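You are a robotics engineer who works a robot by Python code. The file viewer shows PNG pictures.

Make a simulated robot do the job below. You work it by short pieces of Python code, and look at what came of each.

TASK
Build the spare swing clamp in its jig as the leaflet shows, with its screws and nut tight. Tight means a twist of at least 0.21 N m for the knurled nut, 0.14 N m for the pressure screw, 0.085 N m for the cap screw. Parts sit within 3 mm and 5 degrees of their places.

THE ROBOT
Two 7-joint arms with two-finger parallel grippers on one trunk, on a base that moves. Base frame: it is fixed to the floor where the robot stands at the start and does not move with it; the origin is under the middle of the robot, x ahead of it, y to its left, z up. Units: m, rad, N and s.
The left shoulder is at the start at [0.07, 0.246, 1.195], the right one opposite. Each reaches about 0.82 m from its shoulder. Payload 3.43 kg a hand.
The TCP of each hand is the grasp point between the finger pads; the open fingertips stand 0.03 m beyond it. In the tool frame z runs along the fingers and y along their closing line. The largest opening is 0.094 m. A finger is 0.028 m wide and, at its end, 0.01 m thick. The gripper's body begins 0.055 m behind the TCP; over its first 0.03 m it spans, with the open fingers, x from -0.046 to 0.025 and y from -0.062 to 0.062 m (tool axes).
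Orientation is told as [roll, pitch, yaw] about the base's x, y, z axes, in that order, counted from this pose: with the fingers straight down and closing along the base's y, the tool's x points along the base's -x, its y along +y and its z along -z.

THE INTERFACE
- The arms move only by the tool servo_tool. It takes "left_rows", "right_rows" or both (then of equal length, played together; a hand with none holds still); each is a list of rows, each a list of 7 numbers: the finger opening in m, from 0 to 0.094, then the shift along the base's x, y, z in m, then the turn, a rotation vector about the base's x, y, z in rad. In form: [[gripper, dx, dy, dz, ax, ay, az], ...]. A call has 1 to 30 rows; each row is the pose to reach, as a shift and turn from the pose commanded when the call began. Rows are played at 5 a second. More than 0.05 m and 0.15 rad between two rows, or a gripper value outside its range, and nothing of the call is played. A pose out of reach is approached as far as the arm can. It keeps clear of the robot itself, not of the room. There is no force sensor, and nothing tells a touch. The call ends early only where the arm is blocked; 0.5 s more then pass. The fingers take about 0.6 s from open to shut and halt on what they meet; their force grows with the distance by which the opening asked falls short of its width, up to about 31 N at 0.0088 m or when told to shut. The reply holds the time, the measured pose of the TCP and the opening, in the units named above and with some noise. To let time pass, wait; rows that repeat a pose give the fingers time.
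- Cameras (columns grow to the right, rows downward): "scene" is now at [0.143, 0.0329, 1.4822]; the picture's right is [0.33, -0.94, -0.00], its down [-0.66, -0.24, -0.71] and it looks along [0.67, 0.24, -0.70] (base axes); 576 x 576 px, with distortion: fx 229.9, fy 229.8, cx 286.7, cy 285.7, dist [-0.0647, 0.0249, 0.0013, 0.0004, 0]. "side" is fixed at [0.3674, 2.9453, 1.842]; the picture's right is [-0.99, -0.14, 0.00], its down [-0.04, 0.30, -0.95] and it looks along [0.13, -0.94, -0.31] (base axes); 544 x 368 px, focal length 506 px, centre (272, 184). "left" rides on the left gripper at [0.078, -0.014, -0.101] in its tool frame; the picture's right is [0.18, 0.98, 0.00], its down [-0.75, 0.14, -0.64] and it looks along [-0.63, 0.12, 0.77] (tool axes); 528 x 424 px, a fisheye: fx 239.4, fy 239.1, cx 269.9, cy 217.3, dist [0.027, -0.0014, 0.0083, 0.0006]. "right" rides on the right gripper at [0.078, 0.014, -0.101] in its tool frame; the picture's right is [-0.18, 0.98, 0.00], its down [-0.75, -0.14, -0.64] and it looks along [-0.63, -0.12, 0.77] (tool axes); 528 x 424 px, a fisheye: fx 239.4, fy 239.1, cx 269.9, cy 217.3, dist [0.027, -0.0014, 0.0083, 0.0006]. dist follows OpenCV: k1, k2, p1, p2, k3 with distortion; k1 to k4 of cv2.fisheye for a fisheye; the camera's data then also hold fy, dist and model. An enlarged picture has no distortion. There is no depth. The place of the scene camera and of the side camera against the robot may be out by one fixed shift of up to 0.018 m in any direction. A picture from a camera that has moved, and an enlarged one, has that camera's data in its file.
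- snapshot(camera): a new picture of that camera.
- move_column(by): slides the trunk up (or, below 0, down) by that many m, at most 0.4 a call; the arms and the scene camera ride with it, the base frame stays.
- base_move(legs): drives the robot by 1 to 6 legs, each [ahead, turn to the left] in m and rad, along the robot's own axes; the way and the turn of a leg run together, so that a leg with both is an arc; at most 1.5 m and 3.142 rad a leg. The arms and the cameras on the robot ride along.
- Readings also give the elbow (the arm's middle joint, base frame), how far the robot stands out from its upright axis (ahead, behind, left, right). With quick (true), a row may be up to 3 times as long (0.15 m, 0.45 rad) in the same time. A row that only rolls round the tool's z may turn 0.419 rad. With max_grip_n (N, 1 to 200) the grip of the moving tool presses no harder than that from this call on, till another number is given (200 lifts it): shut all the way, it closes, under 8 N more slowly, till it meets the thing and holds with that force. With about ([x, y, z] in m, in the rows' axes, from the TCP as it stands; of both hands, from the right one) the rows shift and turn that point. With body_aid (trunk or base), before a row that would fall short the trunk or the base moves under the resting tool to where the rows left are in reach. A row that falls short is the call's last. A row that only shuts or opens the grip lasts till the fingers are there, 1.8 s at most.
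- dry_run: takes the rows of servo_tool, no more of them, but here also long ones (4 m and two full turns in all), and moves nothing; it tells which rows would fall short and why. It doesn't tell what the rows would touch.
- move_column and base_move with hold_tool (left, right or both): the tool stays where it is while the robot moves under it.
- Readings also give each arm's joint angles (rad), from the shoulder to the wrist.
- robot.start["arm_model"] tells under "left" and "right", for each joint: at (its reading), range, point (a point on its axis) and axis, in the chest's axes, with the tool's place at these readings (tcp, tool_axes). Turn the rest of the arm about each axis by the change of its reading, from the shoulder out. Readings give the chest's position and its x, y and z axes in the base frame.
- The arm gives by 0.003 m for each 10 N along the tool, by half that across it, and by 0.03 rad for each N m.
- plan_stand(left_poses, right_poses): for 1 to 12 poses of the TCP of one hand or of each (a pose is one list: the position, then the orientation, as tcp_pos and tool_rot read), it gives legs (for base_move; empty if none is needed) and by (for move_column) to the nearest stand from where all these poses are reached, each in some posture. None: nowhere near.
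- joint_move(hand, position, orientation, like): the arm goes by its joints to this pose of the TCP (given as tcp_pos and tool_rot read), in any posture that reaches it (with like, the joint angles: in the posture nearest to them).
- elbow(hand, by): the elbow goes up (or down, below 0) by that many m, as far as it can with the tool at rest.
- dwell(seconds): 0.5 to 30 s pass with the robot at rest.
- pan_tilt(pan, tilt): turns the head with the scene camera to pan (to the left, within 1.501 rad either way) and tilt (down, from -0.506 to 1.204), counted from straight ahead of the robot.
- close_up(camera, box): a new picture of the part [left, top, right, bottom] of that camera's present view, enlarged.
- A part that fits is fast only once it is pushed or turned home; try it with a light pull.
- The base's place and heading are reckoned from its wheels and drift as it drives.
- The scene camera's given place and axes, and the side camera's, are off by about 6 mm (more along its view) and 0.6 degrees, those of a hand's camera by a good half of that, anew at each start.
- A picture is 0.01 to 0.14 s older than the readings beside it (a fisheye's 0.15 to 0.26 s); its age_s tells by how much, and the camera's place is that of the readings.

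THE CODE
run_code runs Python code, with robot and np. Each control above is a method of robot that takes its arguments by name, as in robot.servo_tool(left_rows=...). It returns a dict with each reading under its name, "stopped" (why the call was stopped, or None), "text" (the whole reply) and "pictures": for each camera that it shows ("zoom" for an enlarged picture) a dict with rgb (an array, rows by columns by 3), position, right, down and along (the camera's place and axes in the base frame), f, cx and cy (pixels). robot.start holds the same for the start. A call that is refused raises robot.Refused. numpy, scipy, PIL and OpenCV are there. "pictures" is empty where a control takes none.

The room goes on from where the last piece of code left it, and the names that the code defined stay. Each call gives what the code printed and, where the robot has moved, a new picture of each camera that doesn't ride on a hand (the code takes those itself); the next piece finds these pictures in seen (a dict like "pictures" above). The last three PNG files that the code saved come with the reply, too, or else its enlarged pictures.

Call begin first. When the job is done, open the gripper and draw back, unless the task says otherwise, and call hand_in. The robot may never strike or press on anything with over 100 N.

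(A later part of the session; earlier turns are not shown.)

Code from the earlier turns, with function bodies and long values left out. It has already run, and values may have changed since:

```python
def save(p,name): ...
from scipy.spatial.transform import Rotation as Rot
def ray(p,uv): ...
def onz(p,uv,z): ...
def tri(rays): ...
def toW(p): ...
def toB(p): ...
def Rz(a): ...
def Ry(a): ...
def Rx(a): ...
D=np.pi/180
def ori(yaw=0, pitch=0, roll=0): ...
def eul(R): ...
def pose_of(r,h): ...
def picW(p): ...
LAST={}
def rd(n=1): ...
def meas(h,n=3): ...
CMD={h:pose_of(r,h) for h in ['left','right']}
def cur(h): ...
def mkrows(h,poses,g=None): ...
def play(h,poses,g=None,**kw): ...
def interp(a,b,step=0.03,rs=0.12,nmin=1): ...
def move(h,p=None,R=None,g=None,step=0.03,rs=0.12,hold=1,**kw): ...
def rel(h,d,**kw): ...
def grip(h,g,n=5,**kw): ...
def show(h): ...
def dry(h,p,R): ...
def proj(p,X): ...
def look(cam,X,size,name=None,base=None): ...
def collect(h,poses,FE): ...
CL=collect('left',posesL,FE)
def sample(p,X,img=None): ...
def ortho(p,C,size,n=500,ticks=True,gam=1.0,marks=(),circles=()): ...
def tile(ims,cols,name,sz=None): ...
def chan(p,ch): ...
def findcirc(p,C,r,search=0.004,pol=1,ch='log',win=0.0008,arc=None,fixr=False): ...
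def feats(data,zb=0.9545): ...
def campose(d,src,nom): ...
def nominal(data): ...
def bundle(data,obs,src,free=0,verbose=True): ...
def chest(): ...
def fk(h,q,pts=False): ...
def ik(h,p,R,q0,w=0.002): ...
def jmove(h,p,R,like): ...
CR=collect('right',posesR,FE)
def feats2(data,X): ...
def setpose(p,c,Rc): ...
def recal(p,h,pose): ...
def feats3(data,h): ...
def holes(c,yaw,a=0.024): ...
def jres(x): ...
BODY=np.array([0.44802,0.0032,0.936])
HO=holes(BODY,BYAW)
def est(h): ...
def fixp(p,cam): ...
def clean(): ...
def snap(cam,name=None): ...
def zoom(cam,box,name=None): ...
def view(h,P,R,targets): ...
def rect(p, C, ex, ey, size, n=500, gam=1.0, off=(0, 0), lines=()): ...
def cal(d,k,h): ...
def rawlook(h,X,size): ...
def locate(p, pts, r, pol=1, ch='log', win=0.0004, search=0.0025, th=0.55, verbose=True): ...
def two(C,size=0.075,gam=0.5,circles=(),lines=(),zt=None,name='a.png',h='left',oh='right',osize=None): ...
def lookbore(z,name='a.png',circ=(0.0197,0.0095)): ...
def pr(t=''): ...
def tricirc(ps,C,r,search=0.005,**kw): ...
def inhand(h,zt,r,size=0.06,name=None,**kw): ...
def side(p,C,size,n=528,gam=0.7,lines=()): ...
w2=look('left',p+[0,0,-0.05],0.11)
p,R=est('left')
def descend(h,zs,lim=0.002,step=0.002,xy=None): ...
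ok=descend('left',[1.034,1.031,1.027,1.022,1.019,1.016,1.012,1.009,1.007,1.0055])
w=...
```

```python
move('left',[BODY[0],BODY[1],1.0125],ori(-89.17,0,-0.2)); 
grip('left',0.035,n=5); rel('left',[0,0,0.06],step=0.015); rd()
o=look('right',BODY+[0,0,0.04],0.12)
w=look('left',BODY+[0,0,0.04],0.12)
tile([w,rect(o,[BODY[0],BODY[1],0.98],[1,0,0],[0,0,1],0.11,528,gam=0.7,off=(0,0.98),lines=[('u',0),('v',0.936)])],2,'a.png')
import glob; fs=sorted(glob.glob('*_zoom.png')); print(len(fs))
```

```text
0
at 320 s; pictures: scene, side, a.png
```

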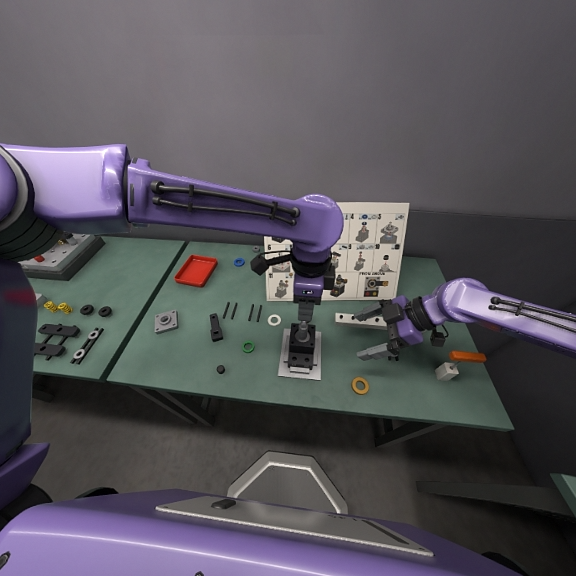

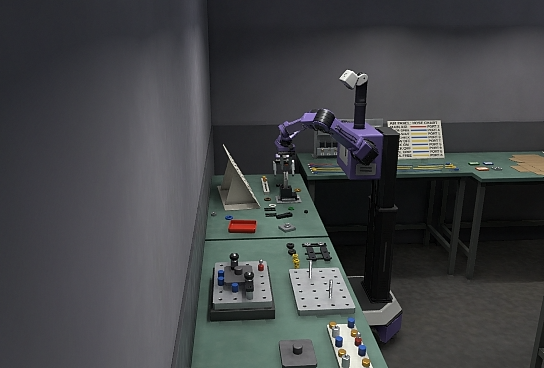

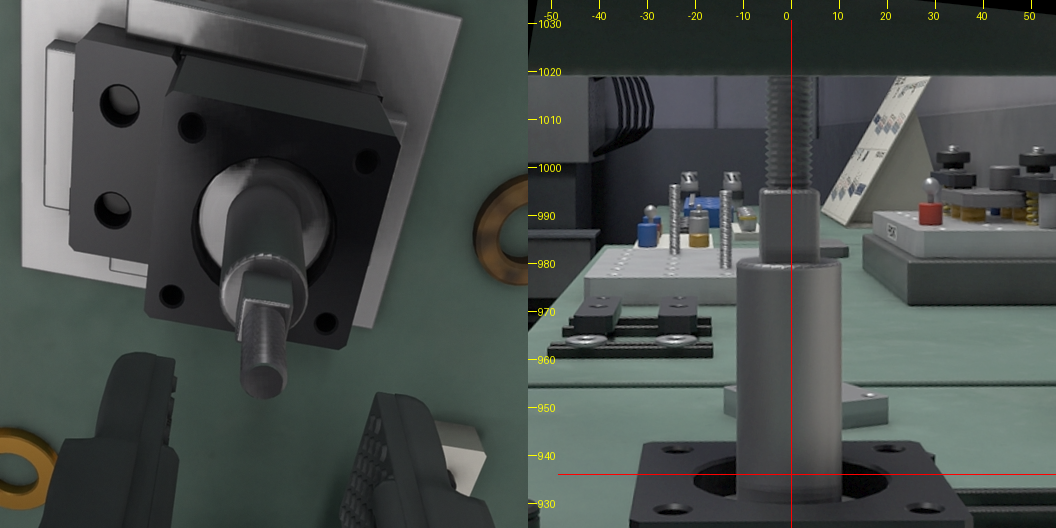

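```python
move('left',[0.45,0.2,1.12],ori(-45),g=0.05)
vs=[cal(CL[10],'body','left'),cal(CL[11],'body','left'),cal(CL[12],'body','left'),cal(CR[11],'body','right'),cal(CL[5],'body','left'),cal(CR[5],'body','right')]
for z in [0.884,0.888,0.892]:
    out=[]
    for v in vs:
        d=BODY-v['position']; a=np.arctan2(d[1],d[0])/D
        f=findcirc(v,[BODY[0],BODY[1],z],0.020,0.004,-1,arc=(a,80),fixr=True,win=0.001)
        out.append((((f['C']-BODY)[:2]@[np.cos(a*D),np.sin(a*D)]*1e3).round(2),round(np.hypot(d[0],d[1]),3),round(f['inl'],2)) if f else None)
    print(z,[tuple(map(float,o)) if o else None for o in out])
l1=zoom('scene',[376,214,412,250]); l2=zoom('scene',[345,214,381,250])
tile([l2,l1],2,'a.png')
```

```text
0.884 [(1.39, 0.045, 0.59), (0.92, 0.035, 0.57), (1.48, 0.032, 0.51), (0.59, 0.017, 0.57), (2.69, 0.1, 0.26), (1.26, 0.079, 0.21)]
0.888 [(0.45, 0.045, 0.69), (0.03, 0.035, 0.76), (0.7, 0.032, 0.61), (-0.01, 0.017, 0.79), (1.53, 0.1, 0.19), (-0.67, 0.079, 0.24)]
0.892 [(-0.53, 0.045, 1.0), (-0.91, 0.035, 1.0), (-0.71, 0.032, 0.11), (-0.63, 0.017, 1.0), (-0.37, 0.1, 0.2), (-2.35, 0.079, 0.27)]
at 323 s; pictures: scene, side, a.png
```

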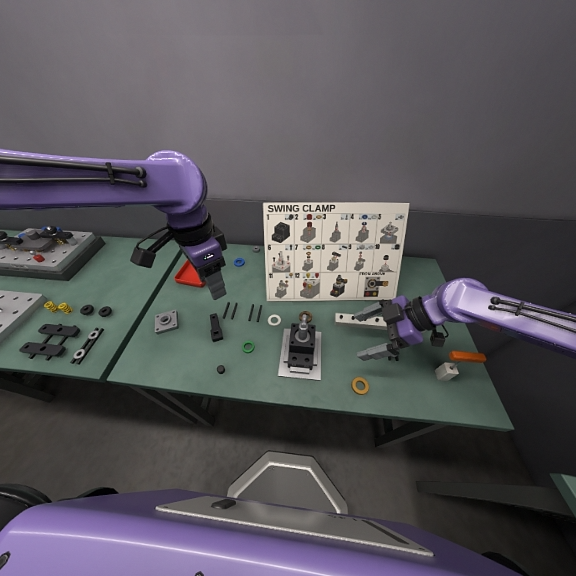

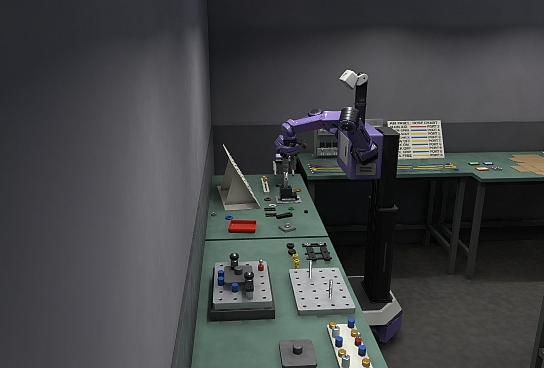

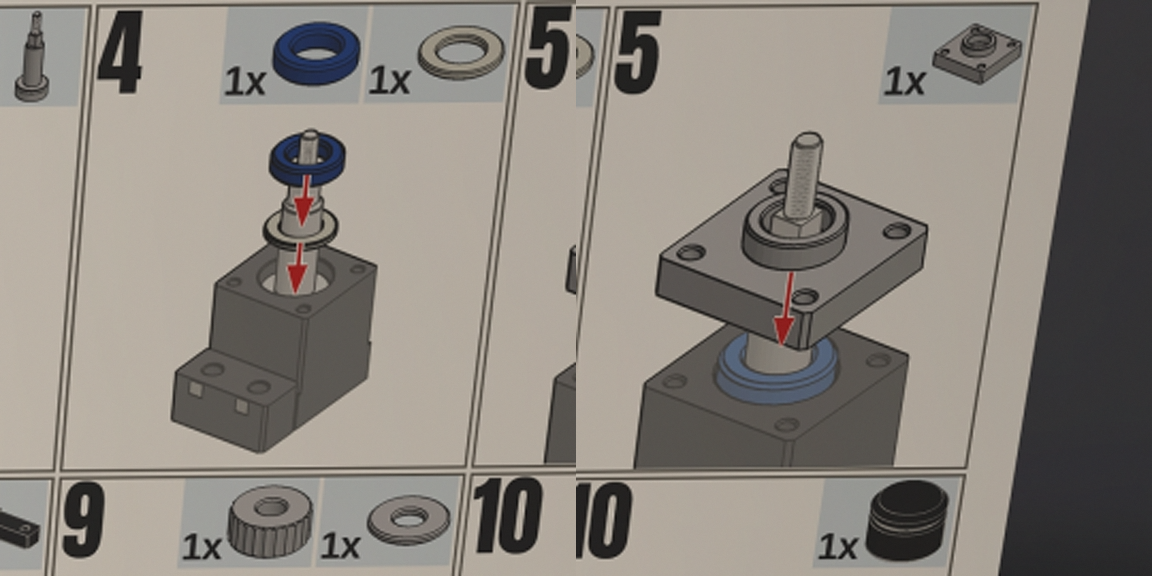

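```python
WH=np.array([0.5277,0.0918,0.863])
move('left',[WH[0],WH[1]+0.02,1.08],ori(-90),g=0.052)
move('left',[WH[0],WH[1],0.92],step=0.02); rd(); pr()
w=look('left',WH,0.07)
f=findcirc(w,WH,0.0198,0.004,-1); print(f['C'],f['r'],f['inl'])
f2=findcirc(w,WH,0.0115,0.004,1); print(f2['C'],f2['r'],f2['inl'])
tile([w,ortho(w,WH,0.06,528,circles=[(f['C'],f['r']),(f2['C'],f2['r'])],gam=0.8)],2,'a.png')
```

```text
cmd [527.7  91.8 920. ] dev [ 0.6 -2.2  1.7] [-89.84   0.11   0.17]
[0.528  0.0923 0.863 ] 0.019663428517942116 1.0
[0.528  0.0922 0.863 ] 0.0112633593426862 1.0
at 328 s; pictures: scene, side, a.png
```

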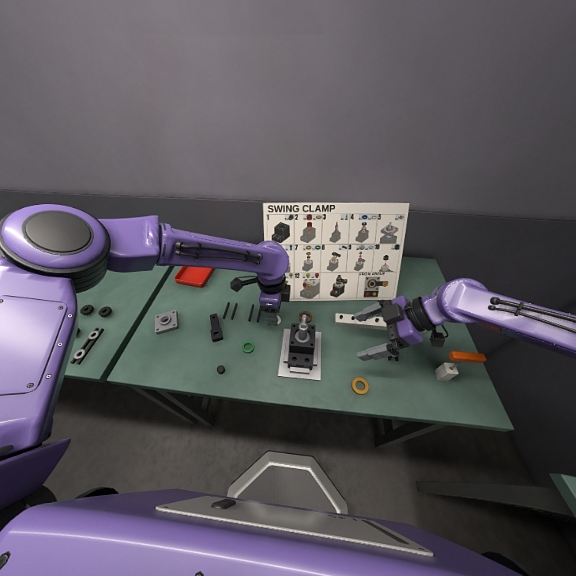

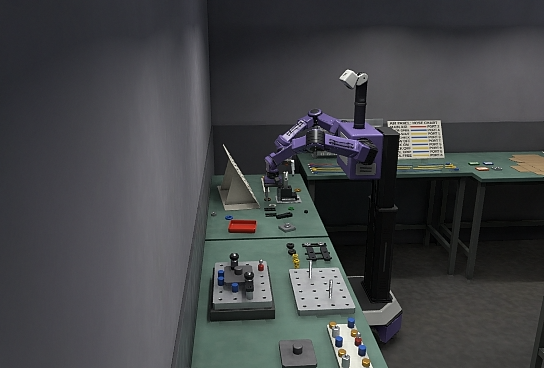

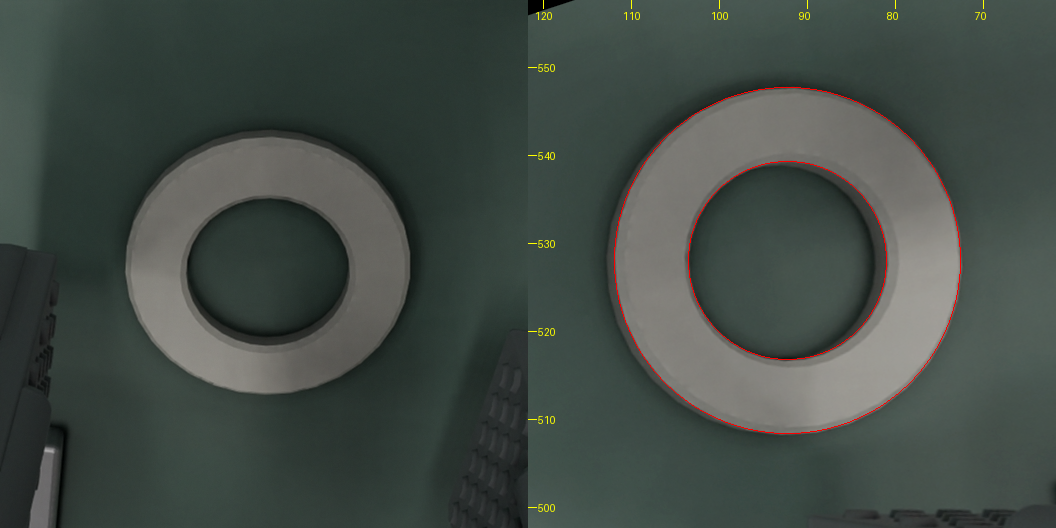

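```python
move('left',[0.5279,0.0920,0.895],step=0.008); move('left',[0.5279,0.0920,0.8893],step=0.002); rd(); pr()
grip('left',0.0,n=8,max_grip_n=15); show('left')
rel('left',[0,0,0.02],step=0.005); rd()
v1=inhand('left',0.0277,0.0113,name='a.png',pol=1); v2=inhand('left',0.0277,0.0197,pol=-1)
```

```text
cmd [527.9  92.  889.3] dev [0.9 0.2 0.9] [-89.84   0.11   0.06]
left at [0.5286 0.0922 0.8901] ypr [-89.95   0.11   0.  ] open 0.0387 | meas-cmd mm [0.7 0.2 0.8] q [1.885, 0.262, 0.819, 1.492, -0.833, -1.138, -0.298]
in hand [ 0.1   0.14 27.7 ] r 11.39 inl 0.89
in hand [ 0.64  0.03 27.7 ] r 20.33 inl 0.5
at 335 s; pictures: scene, side, a.png
```

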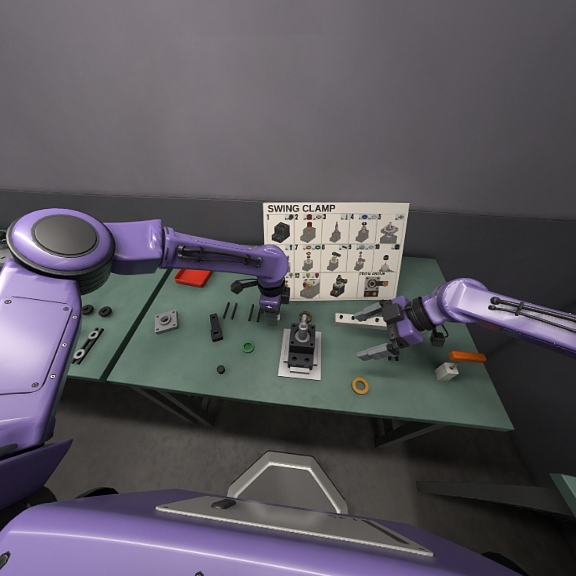

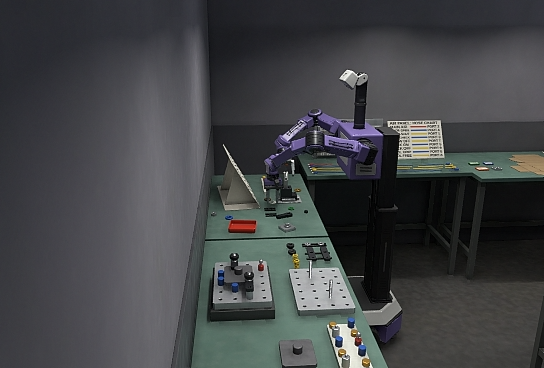

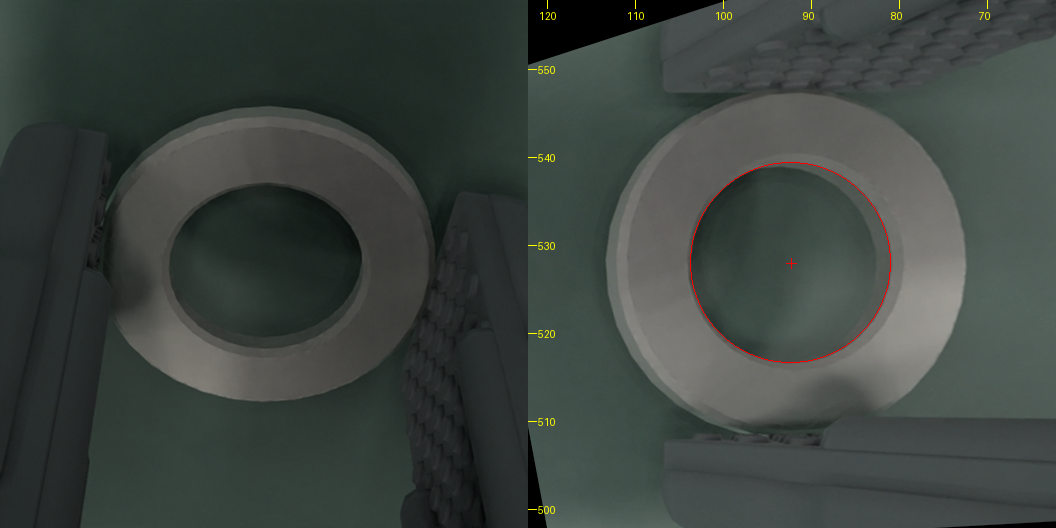

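```python
move('left',[0.5279,0.11,1.075],step=0.02)
move('left',[BODY[0],BODY[1],1.075],step=0.02)
move('left',[BODY[0],BODY[1],1.015],step=0.008); rd(); pr()
SH=np.array([BODY[0],BODY[1],0.9815])
w,o=two(SH,size=0.05,gam=0.7,circles=[(SH,0.0108)],lines=[('u',0),('v',0)])
```

```text
cmd [ 448.     3.2 1015. ] dev [ 0.6 -1.4  0.5] [-89.95   0.11   0.  ]
at 342 s; pictures: scene, side, a.png
```

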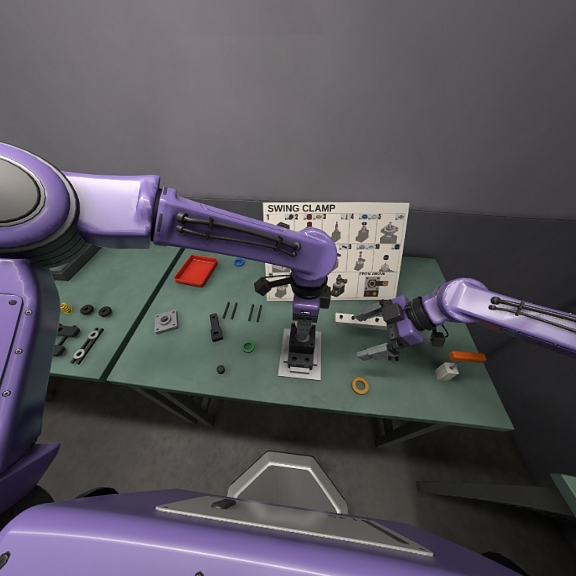

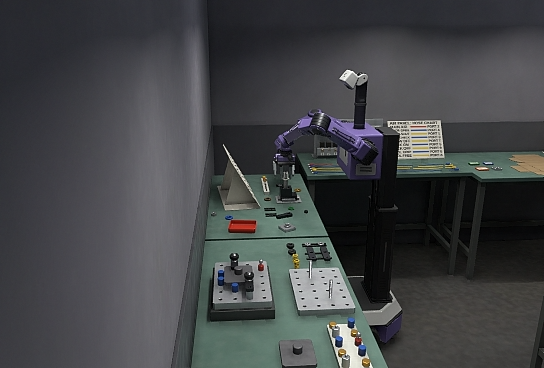

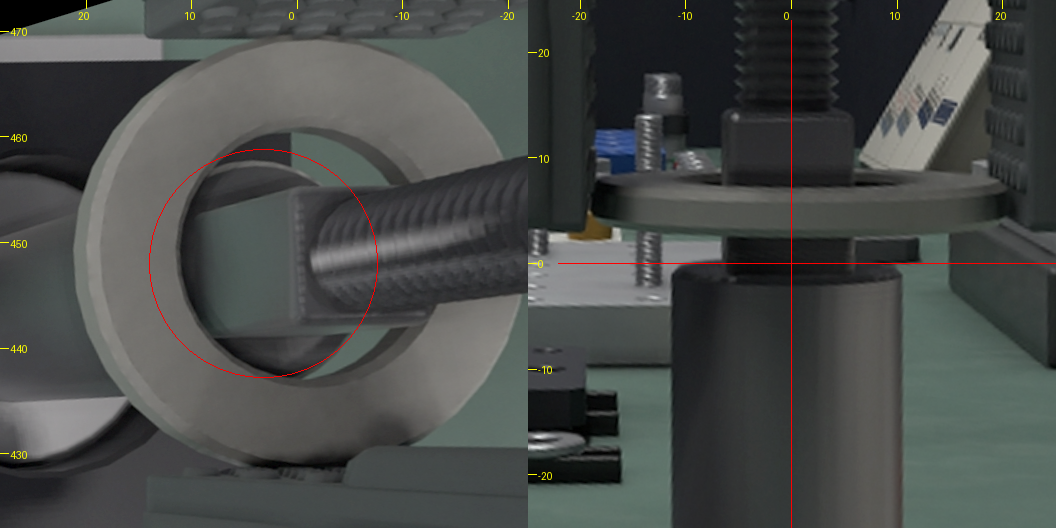

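```python
move('left',[BODY[0]-0.0007,BODY[1],1.035],step=0.008)
move('left',None,ori(0),rs=0.1)
move('left',[BODY[0]-0.0007,BODY[1],1.0135],step=0.006); rd(); pr()
def two2(C,size=0.05,gam=0.7,name='a.png',h='left',oh='right',lines=(('u',0),('v',0)),top=True):
    C=np.array(C,float); w=look(h,C,size*1.2); o=look(oh,C,size*1.1)
    ims=[side(w,C,size,528,gam,lines=[(a,b+(C[2] if a=='v' else 0)) for a,b in lines]),side(o,C,size,528,gam,lines=[(a,b+(C[2] if a=='v' else 0)) for a,b in lines])]
    if top: ims.append(ortho(w,C,size,528,gam=gam,marks=[C]))
    tile(ims,len(ims),name); return w,o
w,o=two2(SH)
```

```text
cmd [ 447.3    3.2 1013.5] dev [ 1.5 -0.1  0.9] [-0.    0.11  0.17]
at 348 s; pictures: scene, side, a.png
```

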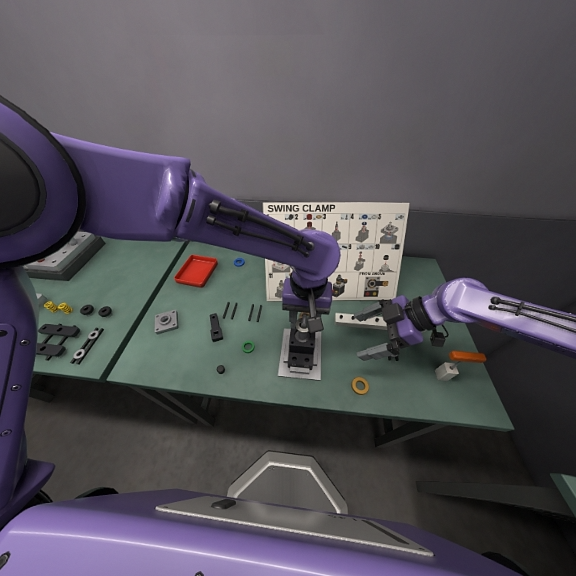

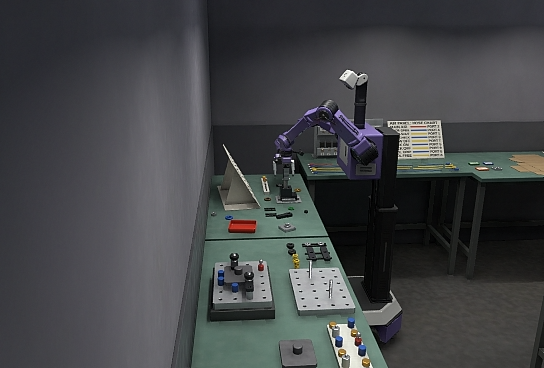

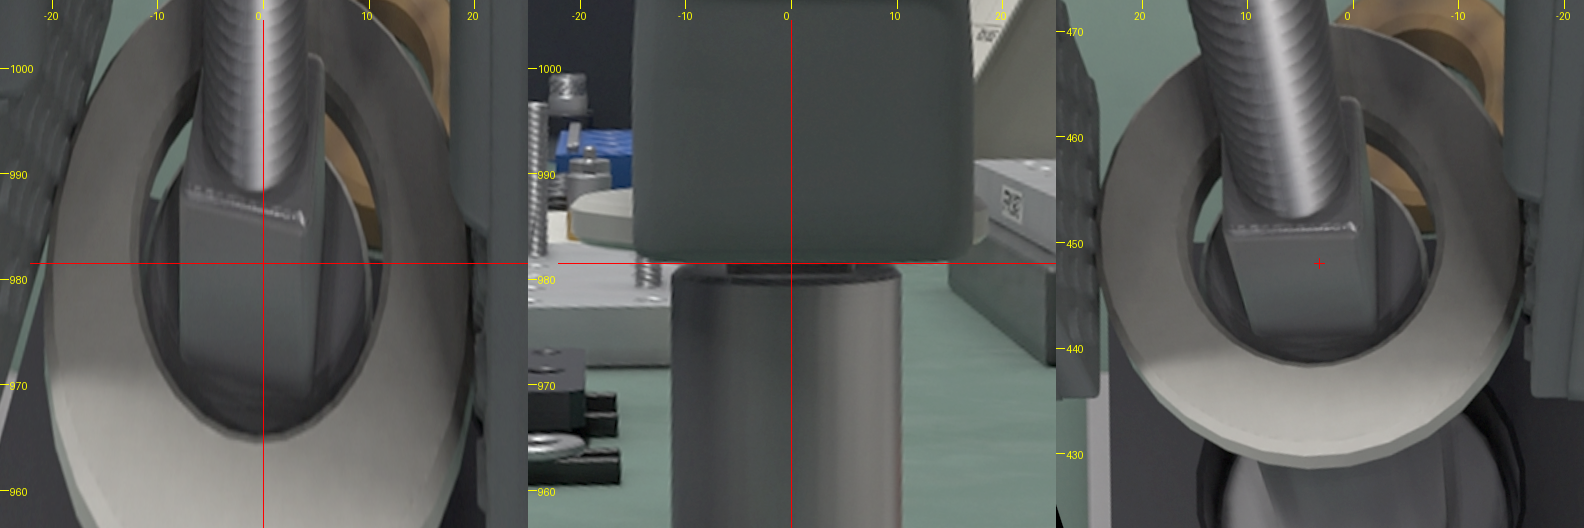

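```python
move('left',CMD['left'][0]+[0.0008,0.0004,-0.001]); rd(); pr()
w,o=two2(SH,name='a.png')
```

```text
cmd [ 448.1    3.6 1012.5] dev [-0.2  0.   0.4] [-0.    0.11  0.17]
at 349 s; pictures: scene, side, a.png
```

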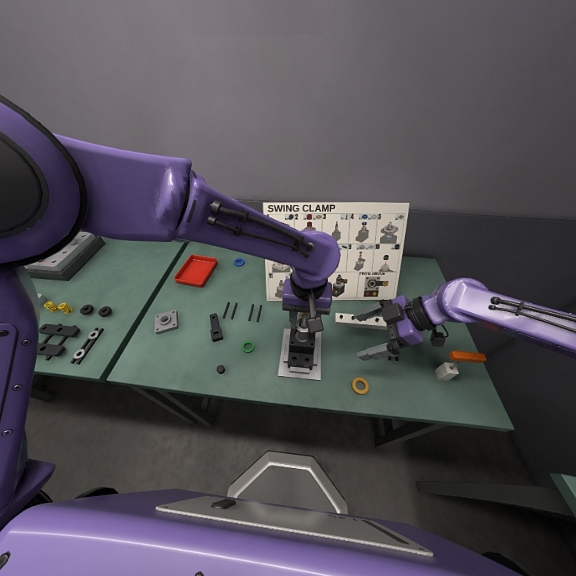

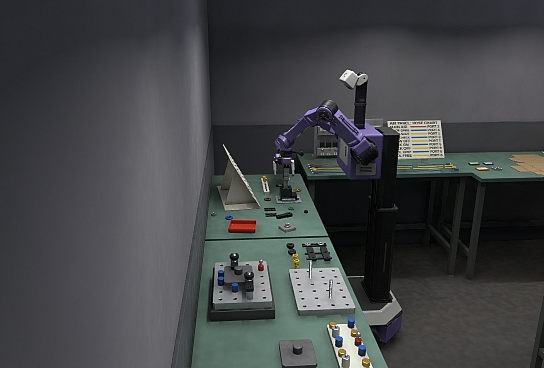

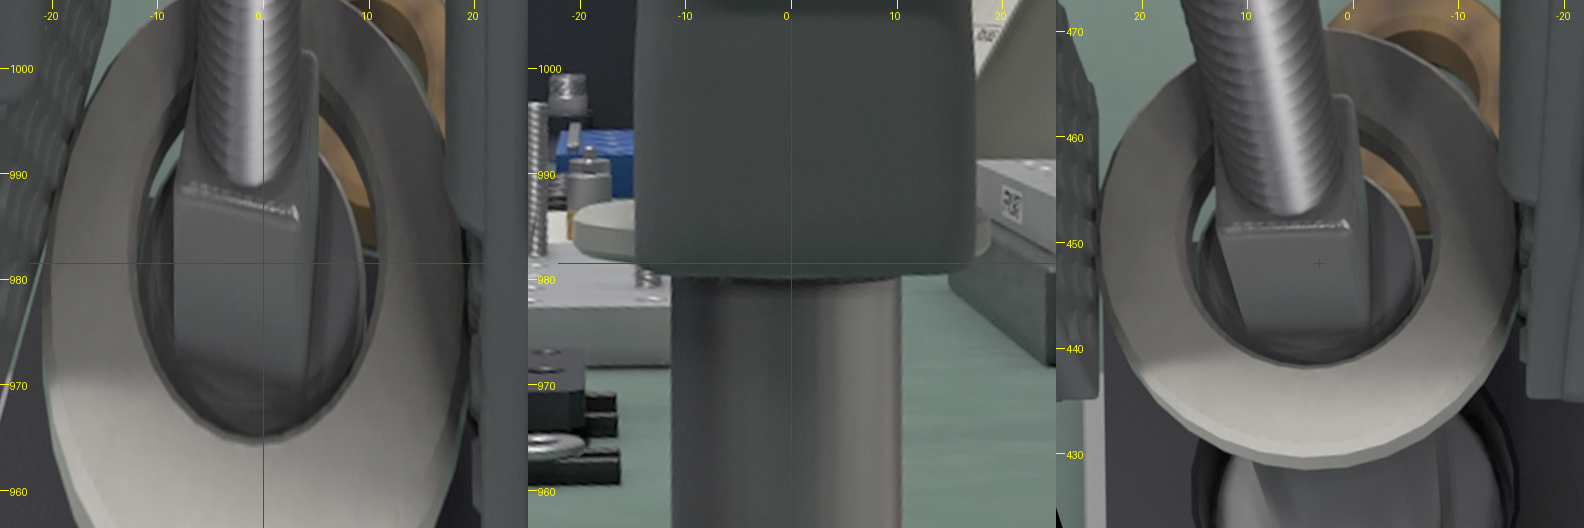

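```python
move('left',CMD['left'][0]+[0.0005,0.0006,0.0]); rd()
ok=descend('left',[1.0105,1.008,1.005,1.0]); print(ok)
w,o=two2(SH+[0,0,-0.01],name='a.png')
```

```text
z 1010.5 dev [ 1.2 -1.7  0.7] [-0.    0.11  0.17]
z 1008.0 dev [0.4 0.2 0.8] [-0.    0.11  0.17]
z 1005.0 dev [ 0.3 -0.9  0.1] [-0.    0.11  0.17]
z 1000.0 dev [0.  0.2 2.1] [-0.    0.11  0.17]
False
at 355 s; pictures: scene, side, a.png
```

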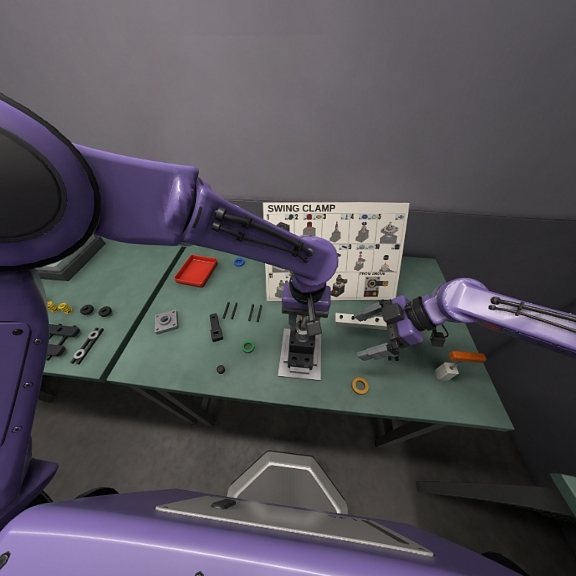

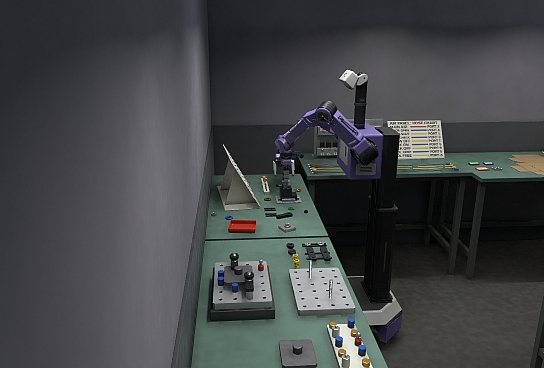

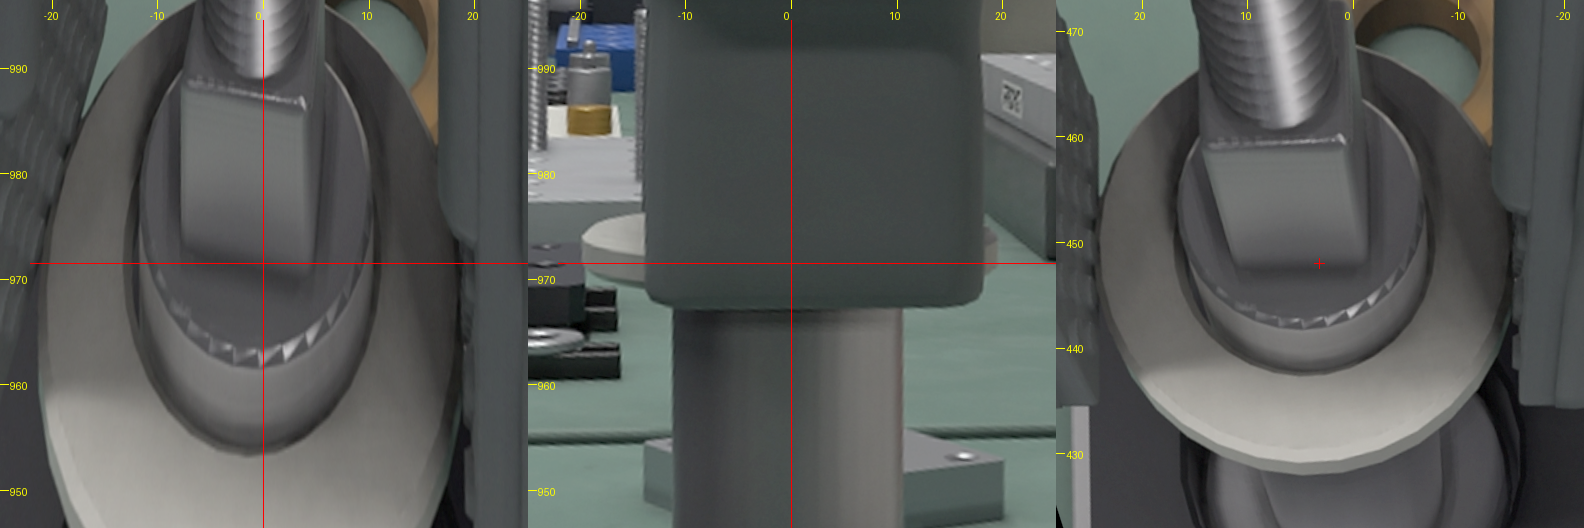

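```python
ok=descend('left',[0.992,0.984,0.974],lim=0.003,step=0.003); print(ok)
grip('left',0.052,n=5); rd()
move('left',[CMD['left'][0][0],CMD['left'][0][1],1.075],step=0.015)
move('left',[BODY[0]+0.03,BODY[1],1.07],ori(0,0),g=0.07); rd()
w=look('left',BODY,0.075); o=look('right',BODY,0.07)
tile([w,ortho(w,[BODY[0],BODY[1],0.931],0.06,528,gam=0.7,circles=[(BODY,0.0197)]),side(o,BODY,0.06,lines=[('v',0.936)])],3,'a.png')
```

```text
z 992.0 dev [-0.1  0.2 -0.2] [-0.    0.11  0.17]
z 984.0 dev [2.4 0.6 0.4] [-0.    0.11  0.17]
z 974.0 dev [2.  0.5 0.9] [-0.    0.11  0.17]
True
at 366 s; pictures: scene, side, a.png
```

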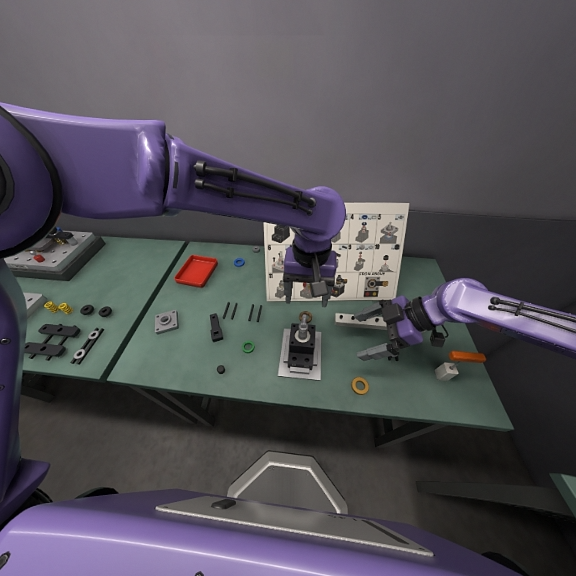

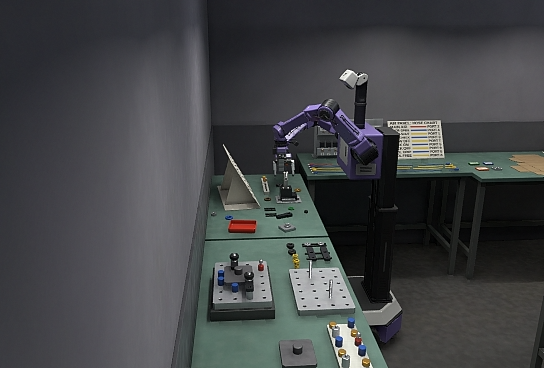

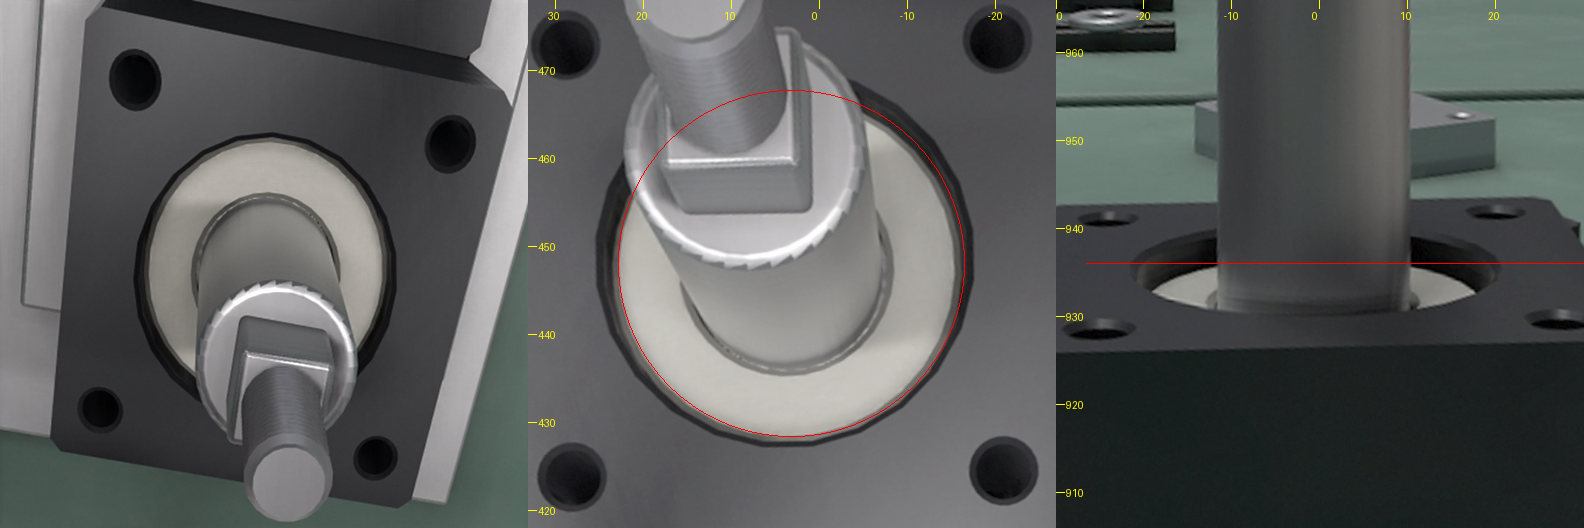

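```python
move('left',[0.5,0.2,1.1],ori(0))
move('left',[0.62,0.30,1.03],ori(0,-20),g=0.094); rd()
b1=snap('left','a.png'); f1=look('left',[0.82,0.2,0.88],0.25,base=b1)
sz=zoom('side',[195,135,295,245]); sc_=zoom('side',[310,100,440,230])
tile([f1],1,'b.png'); save(np.vstack([sz['rgb'],sc_['rgb']]),'c.png')
```

```text
at 370 s; pictures: scene, side, a.png, b.png, c.png
```

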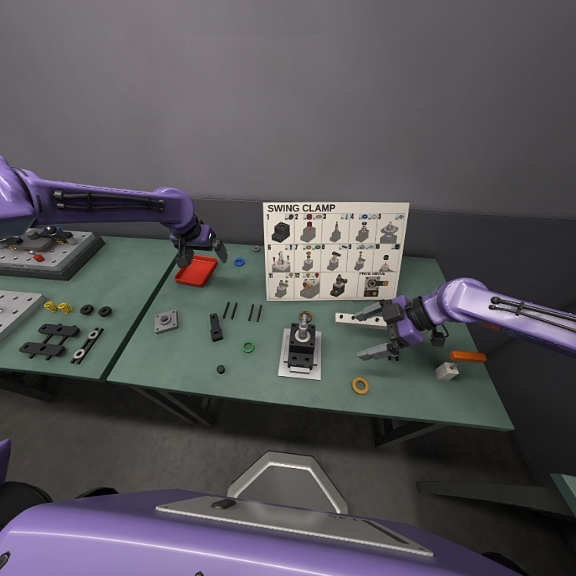

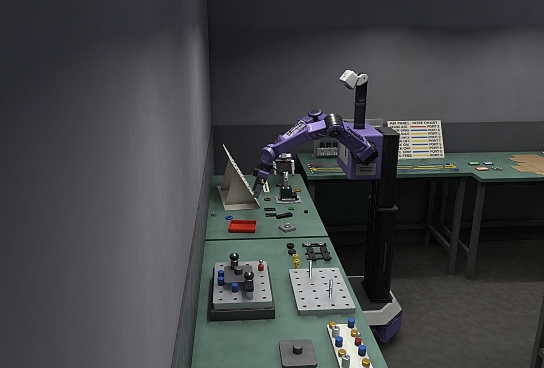

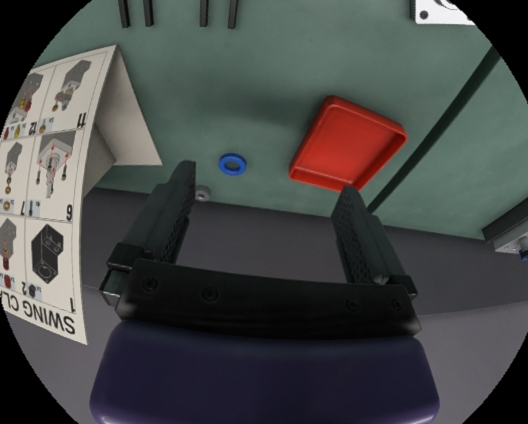

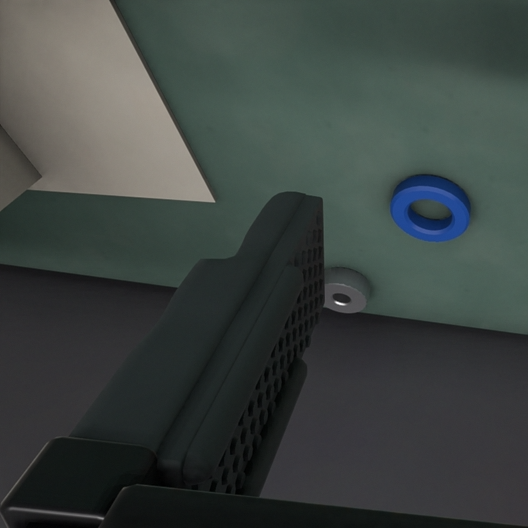

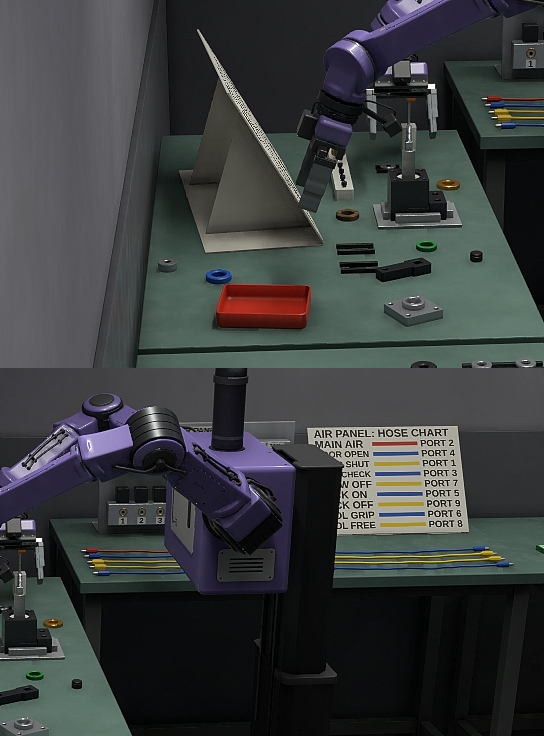

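```python
print('blue',onz(f1,(430,213),0.869),'nut',onz(f1,(342,298),0.872),'stand corner',onz(f1,(215,202),0.861),'far edge',onz(f1,(100,276),0.86),onz(f1,(500,332),0.86))
S=snap('scene')
print('leaflet top-left',tri([ray(b1,(87,344)),ray(S,(262,202))]))
def ony(p,uv,y):
    o,d=ray(p,uv); return o+d*(y-o[1])/d[1]
print('side bias: rod base',ony(sc_,(19,241),0.003), 'chest',ony(sc_,(200,226),0.17),ony(sc_,(292,222),0.17),ony(sc_,(165,180),-0.17),'column',ony(sc_,(262,300),0.06))
print(LAST['r']['chest position'],LAST['r']['trunk travel left (down, up)'],toW(LAST['r']['chest position']),LAST['r']['robot x, y, heading'])
print('wall',ony(sz,(135,330),0.45))
```

```text
blue [0.7599 0.264  0.869 ] nut [0.8418 0.2161 0.872 ] stand corner [0.7871 0.1533 0.861 ] far edge [0.8742 0.0661 0.86  ] [0.8724 0.3135 0.86  ]
leaflet top-left (array([0.7475, 0.1519, 1.1296]), [0.007327168856485419, 0.007327168856485605])
side bias: rod base [0.4515 0.003  0.9682] chest [0.1305 0.17   1.0441] [-0.0435  0.17    1.0479] [ 0.1287 -0.17    1.0381] column [-0.0277  0.06    0.8522]
[0.2169, 0.1826, 1.1882] [-0.769, 0.071] [0.0015 0.0022 1.1882] [0.2159, 0.1801, 0.227]
wall [0.8833 0.45   0.8821]
at 370 s; pictures: none, as the robot has not moved
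```

```python
move('left',[0.5,0.3,1.08],ori(0,-20))
move('right',[0.42,-0.18,1.09],ori(90,-42)); move('right',[0.36,-0.24,1.14],ori(45,0)); show('right')
def basemove(legs):
    r0=LAST['r']; before={h:cur(h) for h in CMD}; a=np.array(r0['robot x, y, heading'])
    r=robot.base_move(legs=legs); print(r['stopped']); rd(3); r=LAST['r']; b=np.array(r['robot x, y, heading']); print(a,b)
    dR=Rz(b[2]-a[2]); pa=toW([a[0],a[1],0]); pb=toW([b[0],b[1],0])
    for h in CMD: CMD[h]=(pb+dR@(CMD[h][0]-pa),dR@CMD[h][1]); show(h)
basemove([[0.12,0]])
```

```text
right at [ 0.36   -0.2399  1.1409] ypr [44.92  0.06 -0.23] open 0.0942 | meas-cmd mm [-0.   0.1  0.9] q [2.679, 1.19, 0.892, 2.278, -0.398, -2.0, 0.866]
None
[0.2159 0.1801 0.227 ] [0.3344 0.2157 0.223 ]
left at [0.6204 0.3014 1.0804] ypr [ -0.17 -19.88   0.17] open 0.0934 | meas-cmd mm [-4.2 -6.7  0.4] q [2.875, 0.562, 0.152, 2.042, -0.709, -0.817, 0.775]
right at [ 0.4797 -0.238   1.1415] ypr [44.86  0.06 -0.23] open 0.0942 | meas-cmd mm [-2.6 -6.7  1.5] q [2.681, 1.19, 0.892, 2.278, -0.398, -2.002, 0.864]
at 379 s; pictures: scene, side
```

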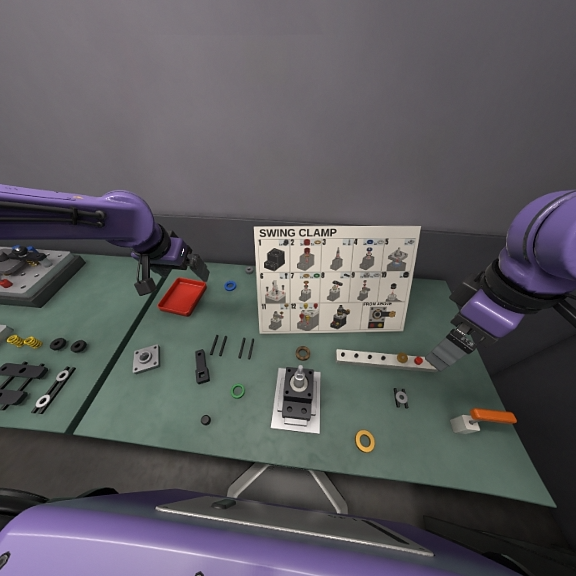

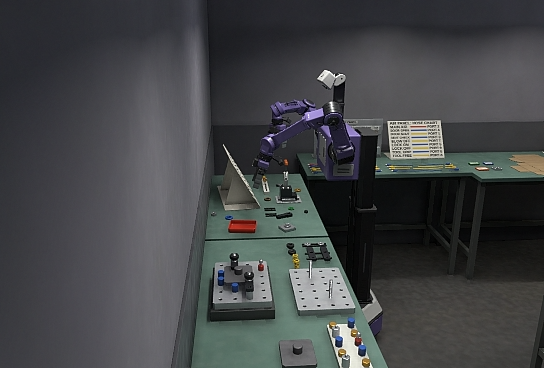

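```python
def resync(h,n=10,amp=0.006):
    p0,R_=CMD[h]; E=[];W_=[]; rg=np.random.default_rng(1)
    for i in range(n):
        if i%2==0: d=rg.normal(size=3); d*=amp/np.linalg.norm(d); a=rg.normal(size=3); a*=0.03/np.linalg.norm(a)
        else: d=-d; a=-a
        move(h,p0+d,Rot.from_rotvec(a).as_matrix()@R_,hold=2); pm,Rm=cur(h); E.append(pm-CMD[h][0]); W_.append(Rot.from_matrix(Rm@CMD[h][1].T).as_rotvec())
    move(h,p0,R_); e=np.mean(E,0); w=np.mean(W_,0); print(h,'resync',(e*1e3).round(2),(w*1e3).round(2),(np.std(E,0)*1e3).round(2))
    CMD[h]=(p0+e,Rot.from_rotvec(w).as_matrix()@R_)
resync('left')
NR=ori(-20,-35)
print(dry('left',[0.83,0.222,0.895],NR))
move('left',[0.74,0.26,1.0],NR,g=0.05); move('left',[0.79,0.235,0.95]); rd(); show('left')
b1=snap('left','a.png'); n1=look('left',[0.842,0.216,0.87],0.07,'b.png')
```

```text
left resync [-3.35 -7.48  1.1 ] [1.6  2.98 2.47] [0.73 0.47 0.67]
every row is in reach
left at [0.7887 0.2338 0.9501] ypr [-20.23 -34.89   0.17] open 0.0503 | meas-cmd mm [-1.3 -1.2  0.1] q [2.08, 0.48, 0.496, 1.456, -1.004, -0.37, 0.389]
at 391 s; pictures: scene, side, a.png, b.png
```

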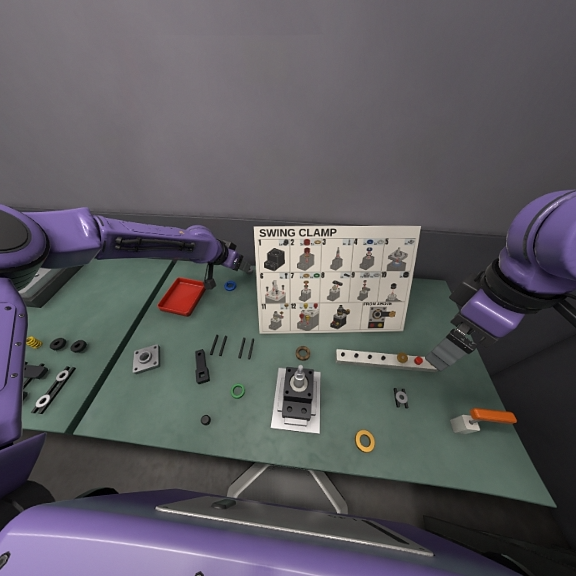

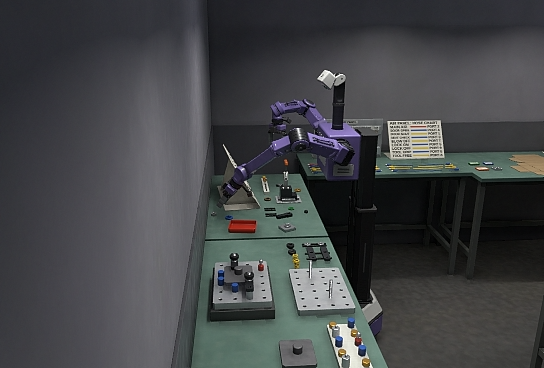

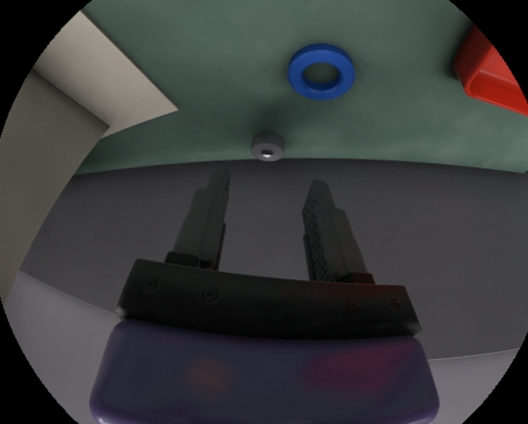

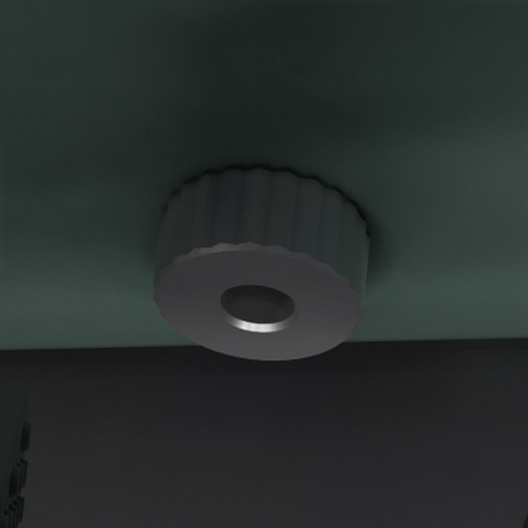

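```python
N0=onz(n1,(258,305),0.872); print(N0, 'edge',onz(n1,(60,349),0.86),onz(n1,(480,339),0.86))
tile([ortho(n1,[N0[0],N0[1],0.860],0.06,528,gam=0.5,marks=[N0],circles=[(N0,0.014)]),ortho(n1,[N0[0],N0[1],0.872],0.06,528,gam=0.5,marks=[N0],circles=[(N0,0.014)])],2,'a.png')
```

```text
[0.8456 0.2146 0.872 ] edge [0.8773 0.172  0.86  ] [0.8757 0.2437 0.86  ]
at 391 s; pictures: a.png
```

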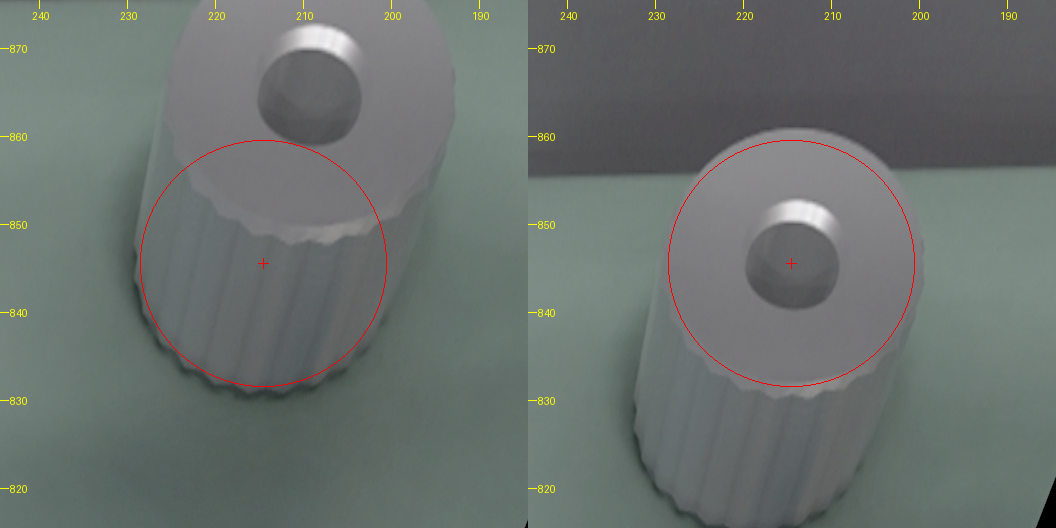

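```python
NR=ori(-14,-35); fw=Rz(-14*D)@[1,0,0]
N0=np.array([0.8458,0.2143,0.860])
PN=N0-0.0055*fw+[0,0,0.0012]-0.03*NR[:,2]-0.014*NR[:,0]; print(PN,dry('left',PN,NR))
move('left',PN+[-0.012,0.003,0.025],NR,g=0.043,step=0.015); rd(); pr()
move('left',PN+[0,0,0.004],step=0.006); move('left',PN,step=0.002); rd(); pr()
b1=snap('left'); n2=look('left',N0+[0,0,0.006],0.08); s_=look('side',N0+[-0.05,0,0.06],0.35)
save(n2,'a.png'); save(s_,'b.png')
```

```text
[0.8349 0.217  0.8938] every row is in reach
 cmd [822.9 220.  918.8] dev [-1.  -0.8  0.2] [-14.38 -35.01   0.23]
 cmd [834.9 217.  893.8] dev [ 0.5  0.2 -1.1] [-14.5  -35.12   0.34]
at 396 s; pictures: scene, side, a.png, b.png
```

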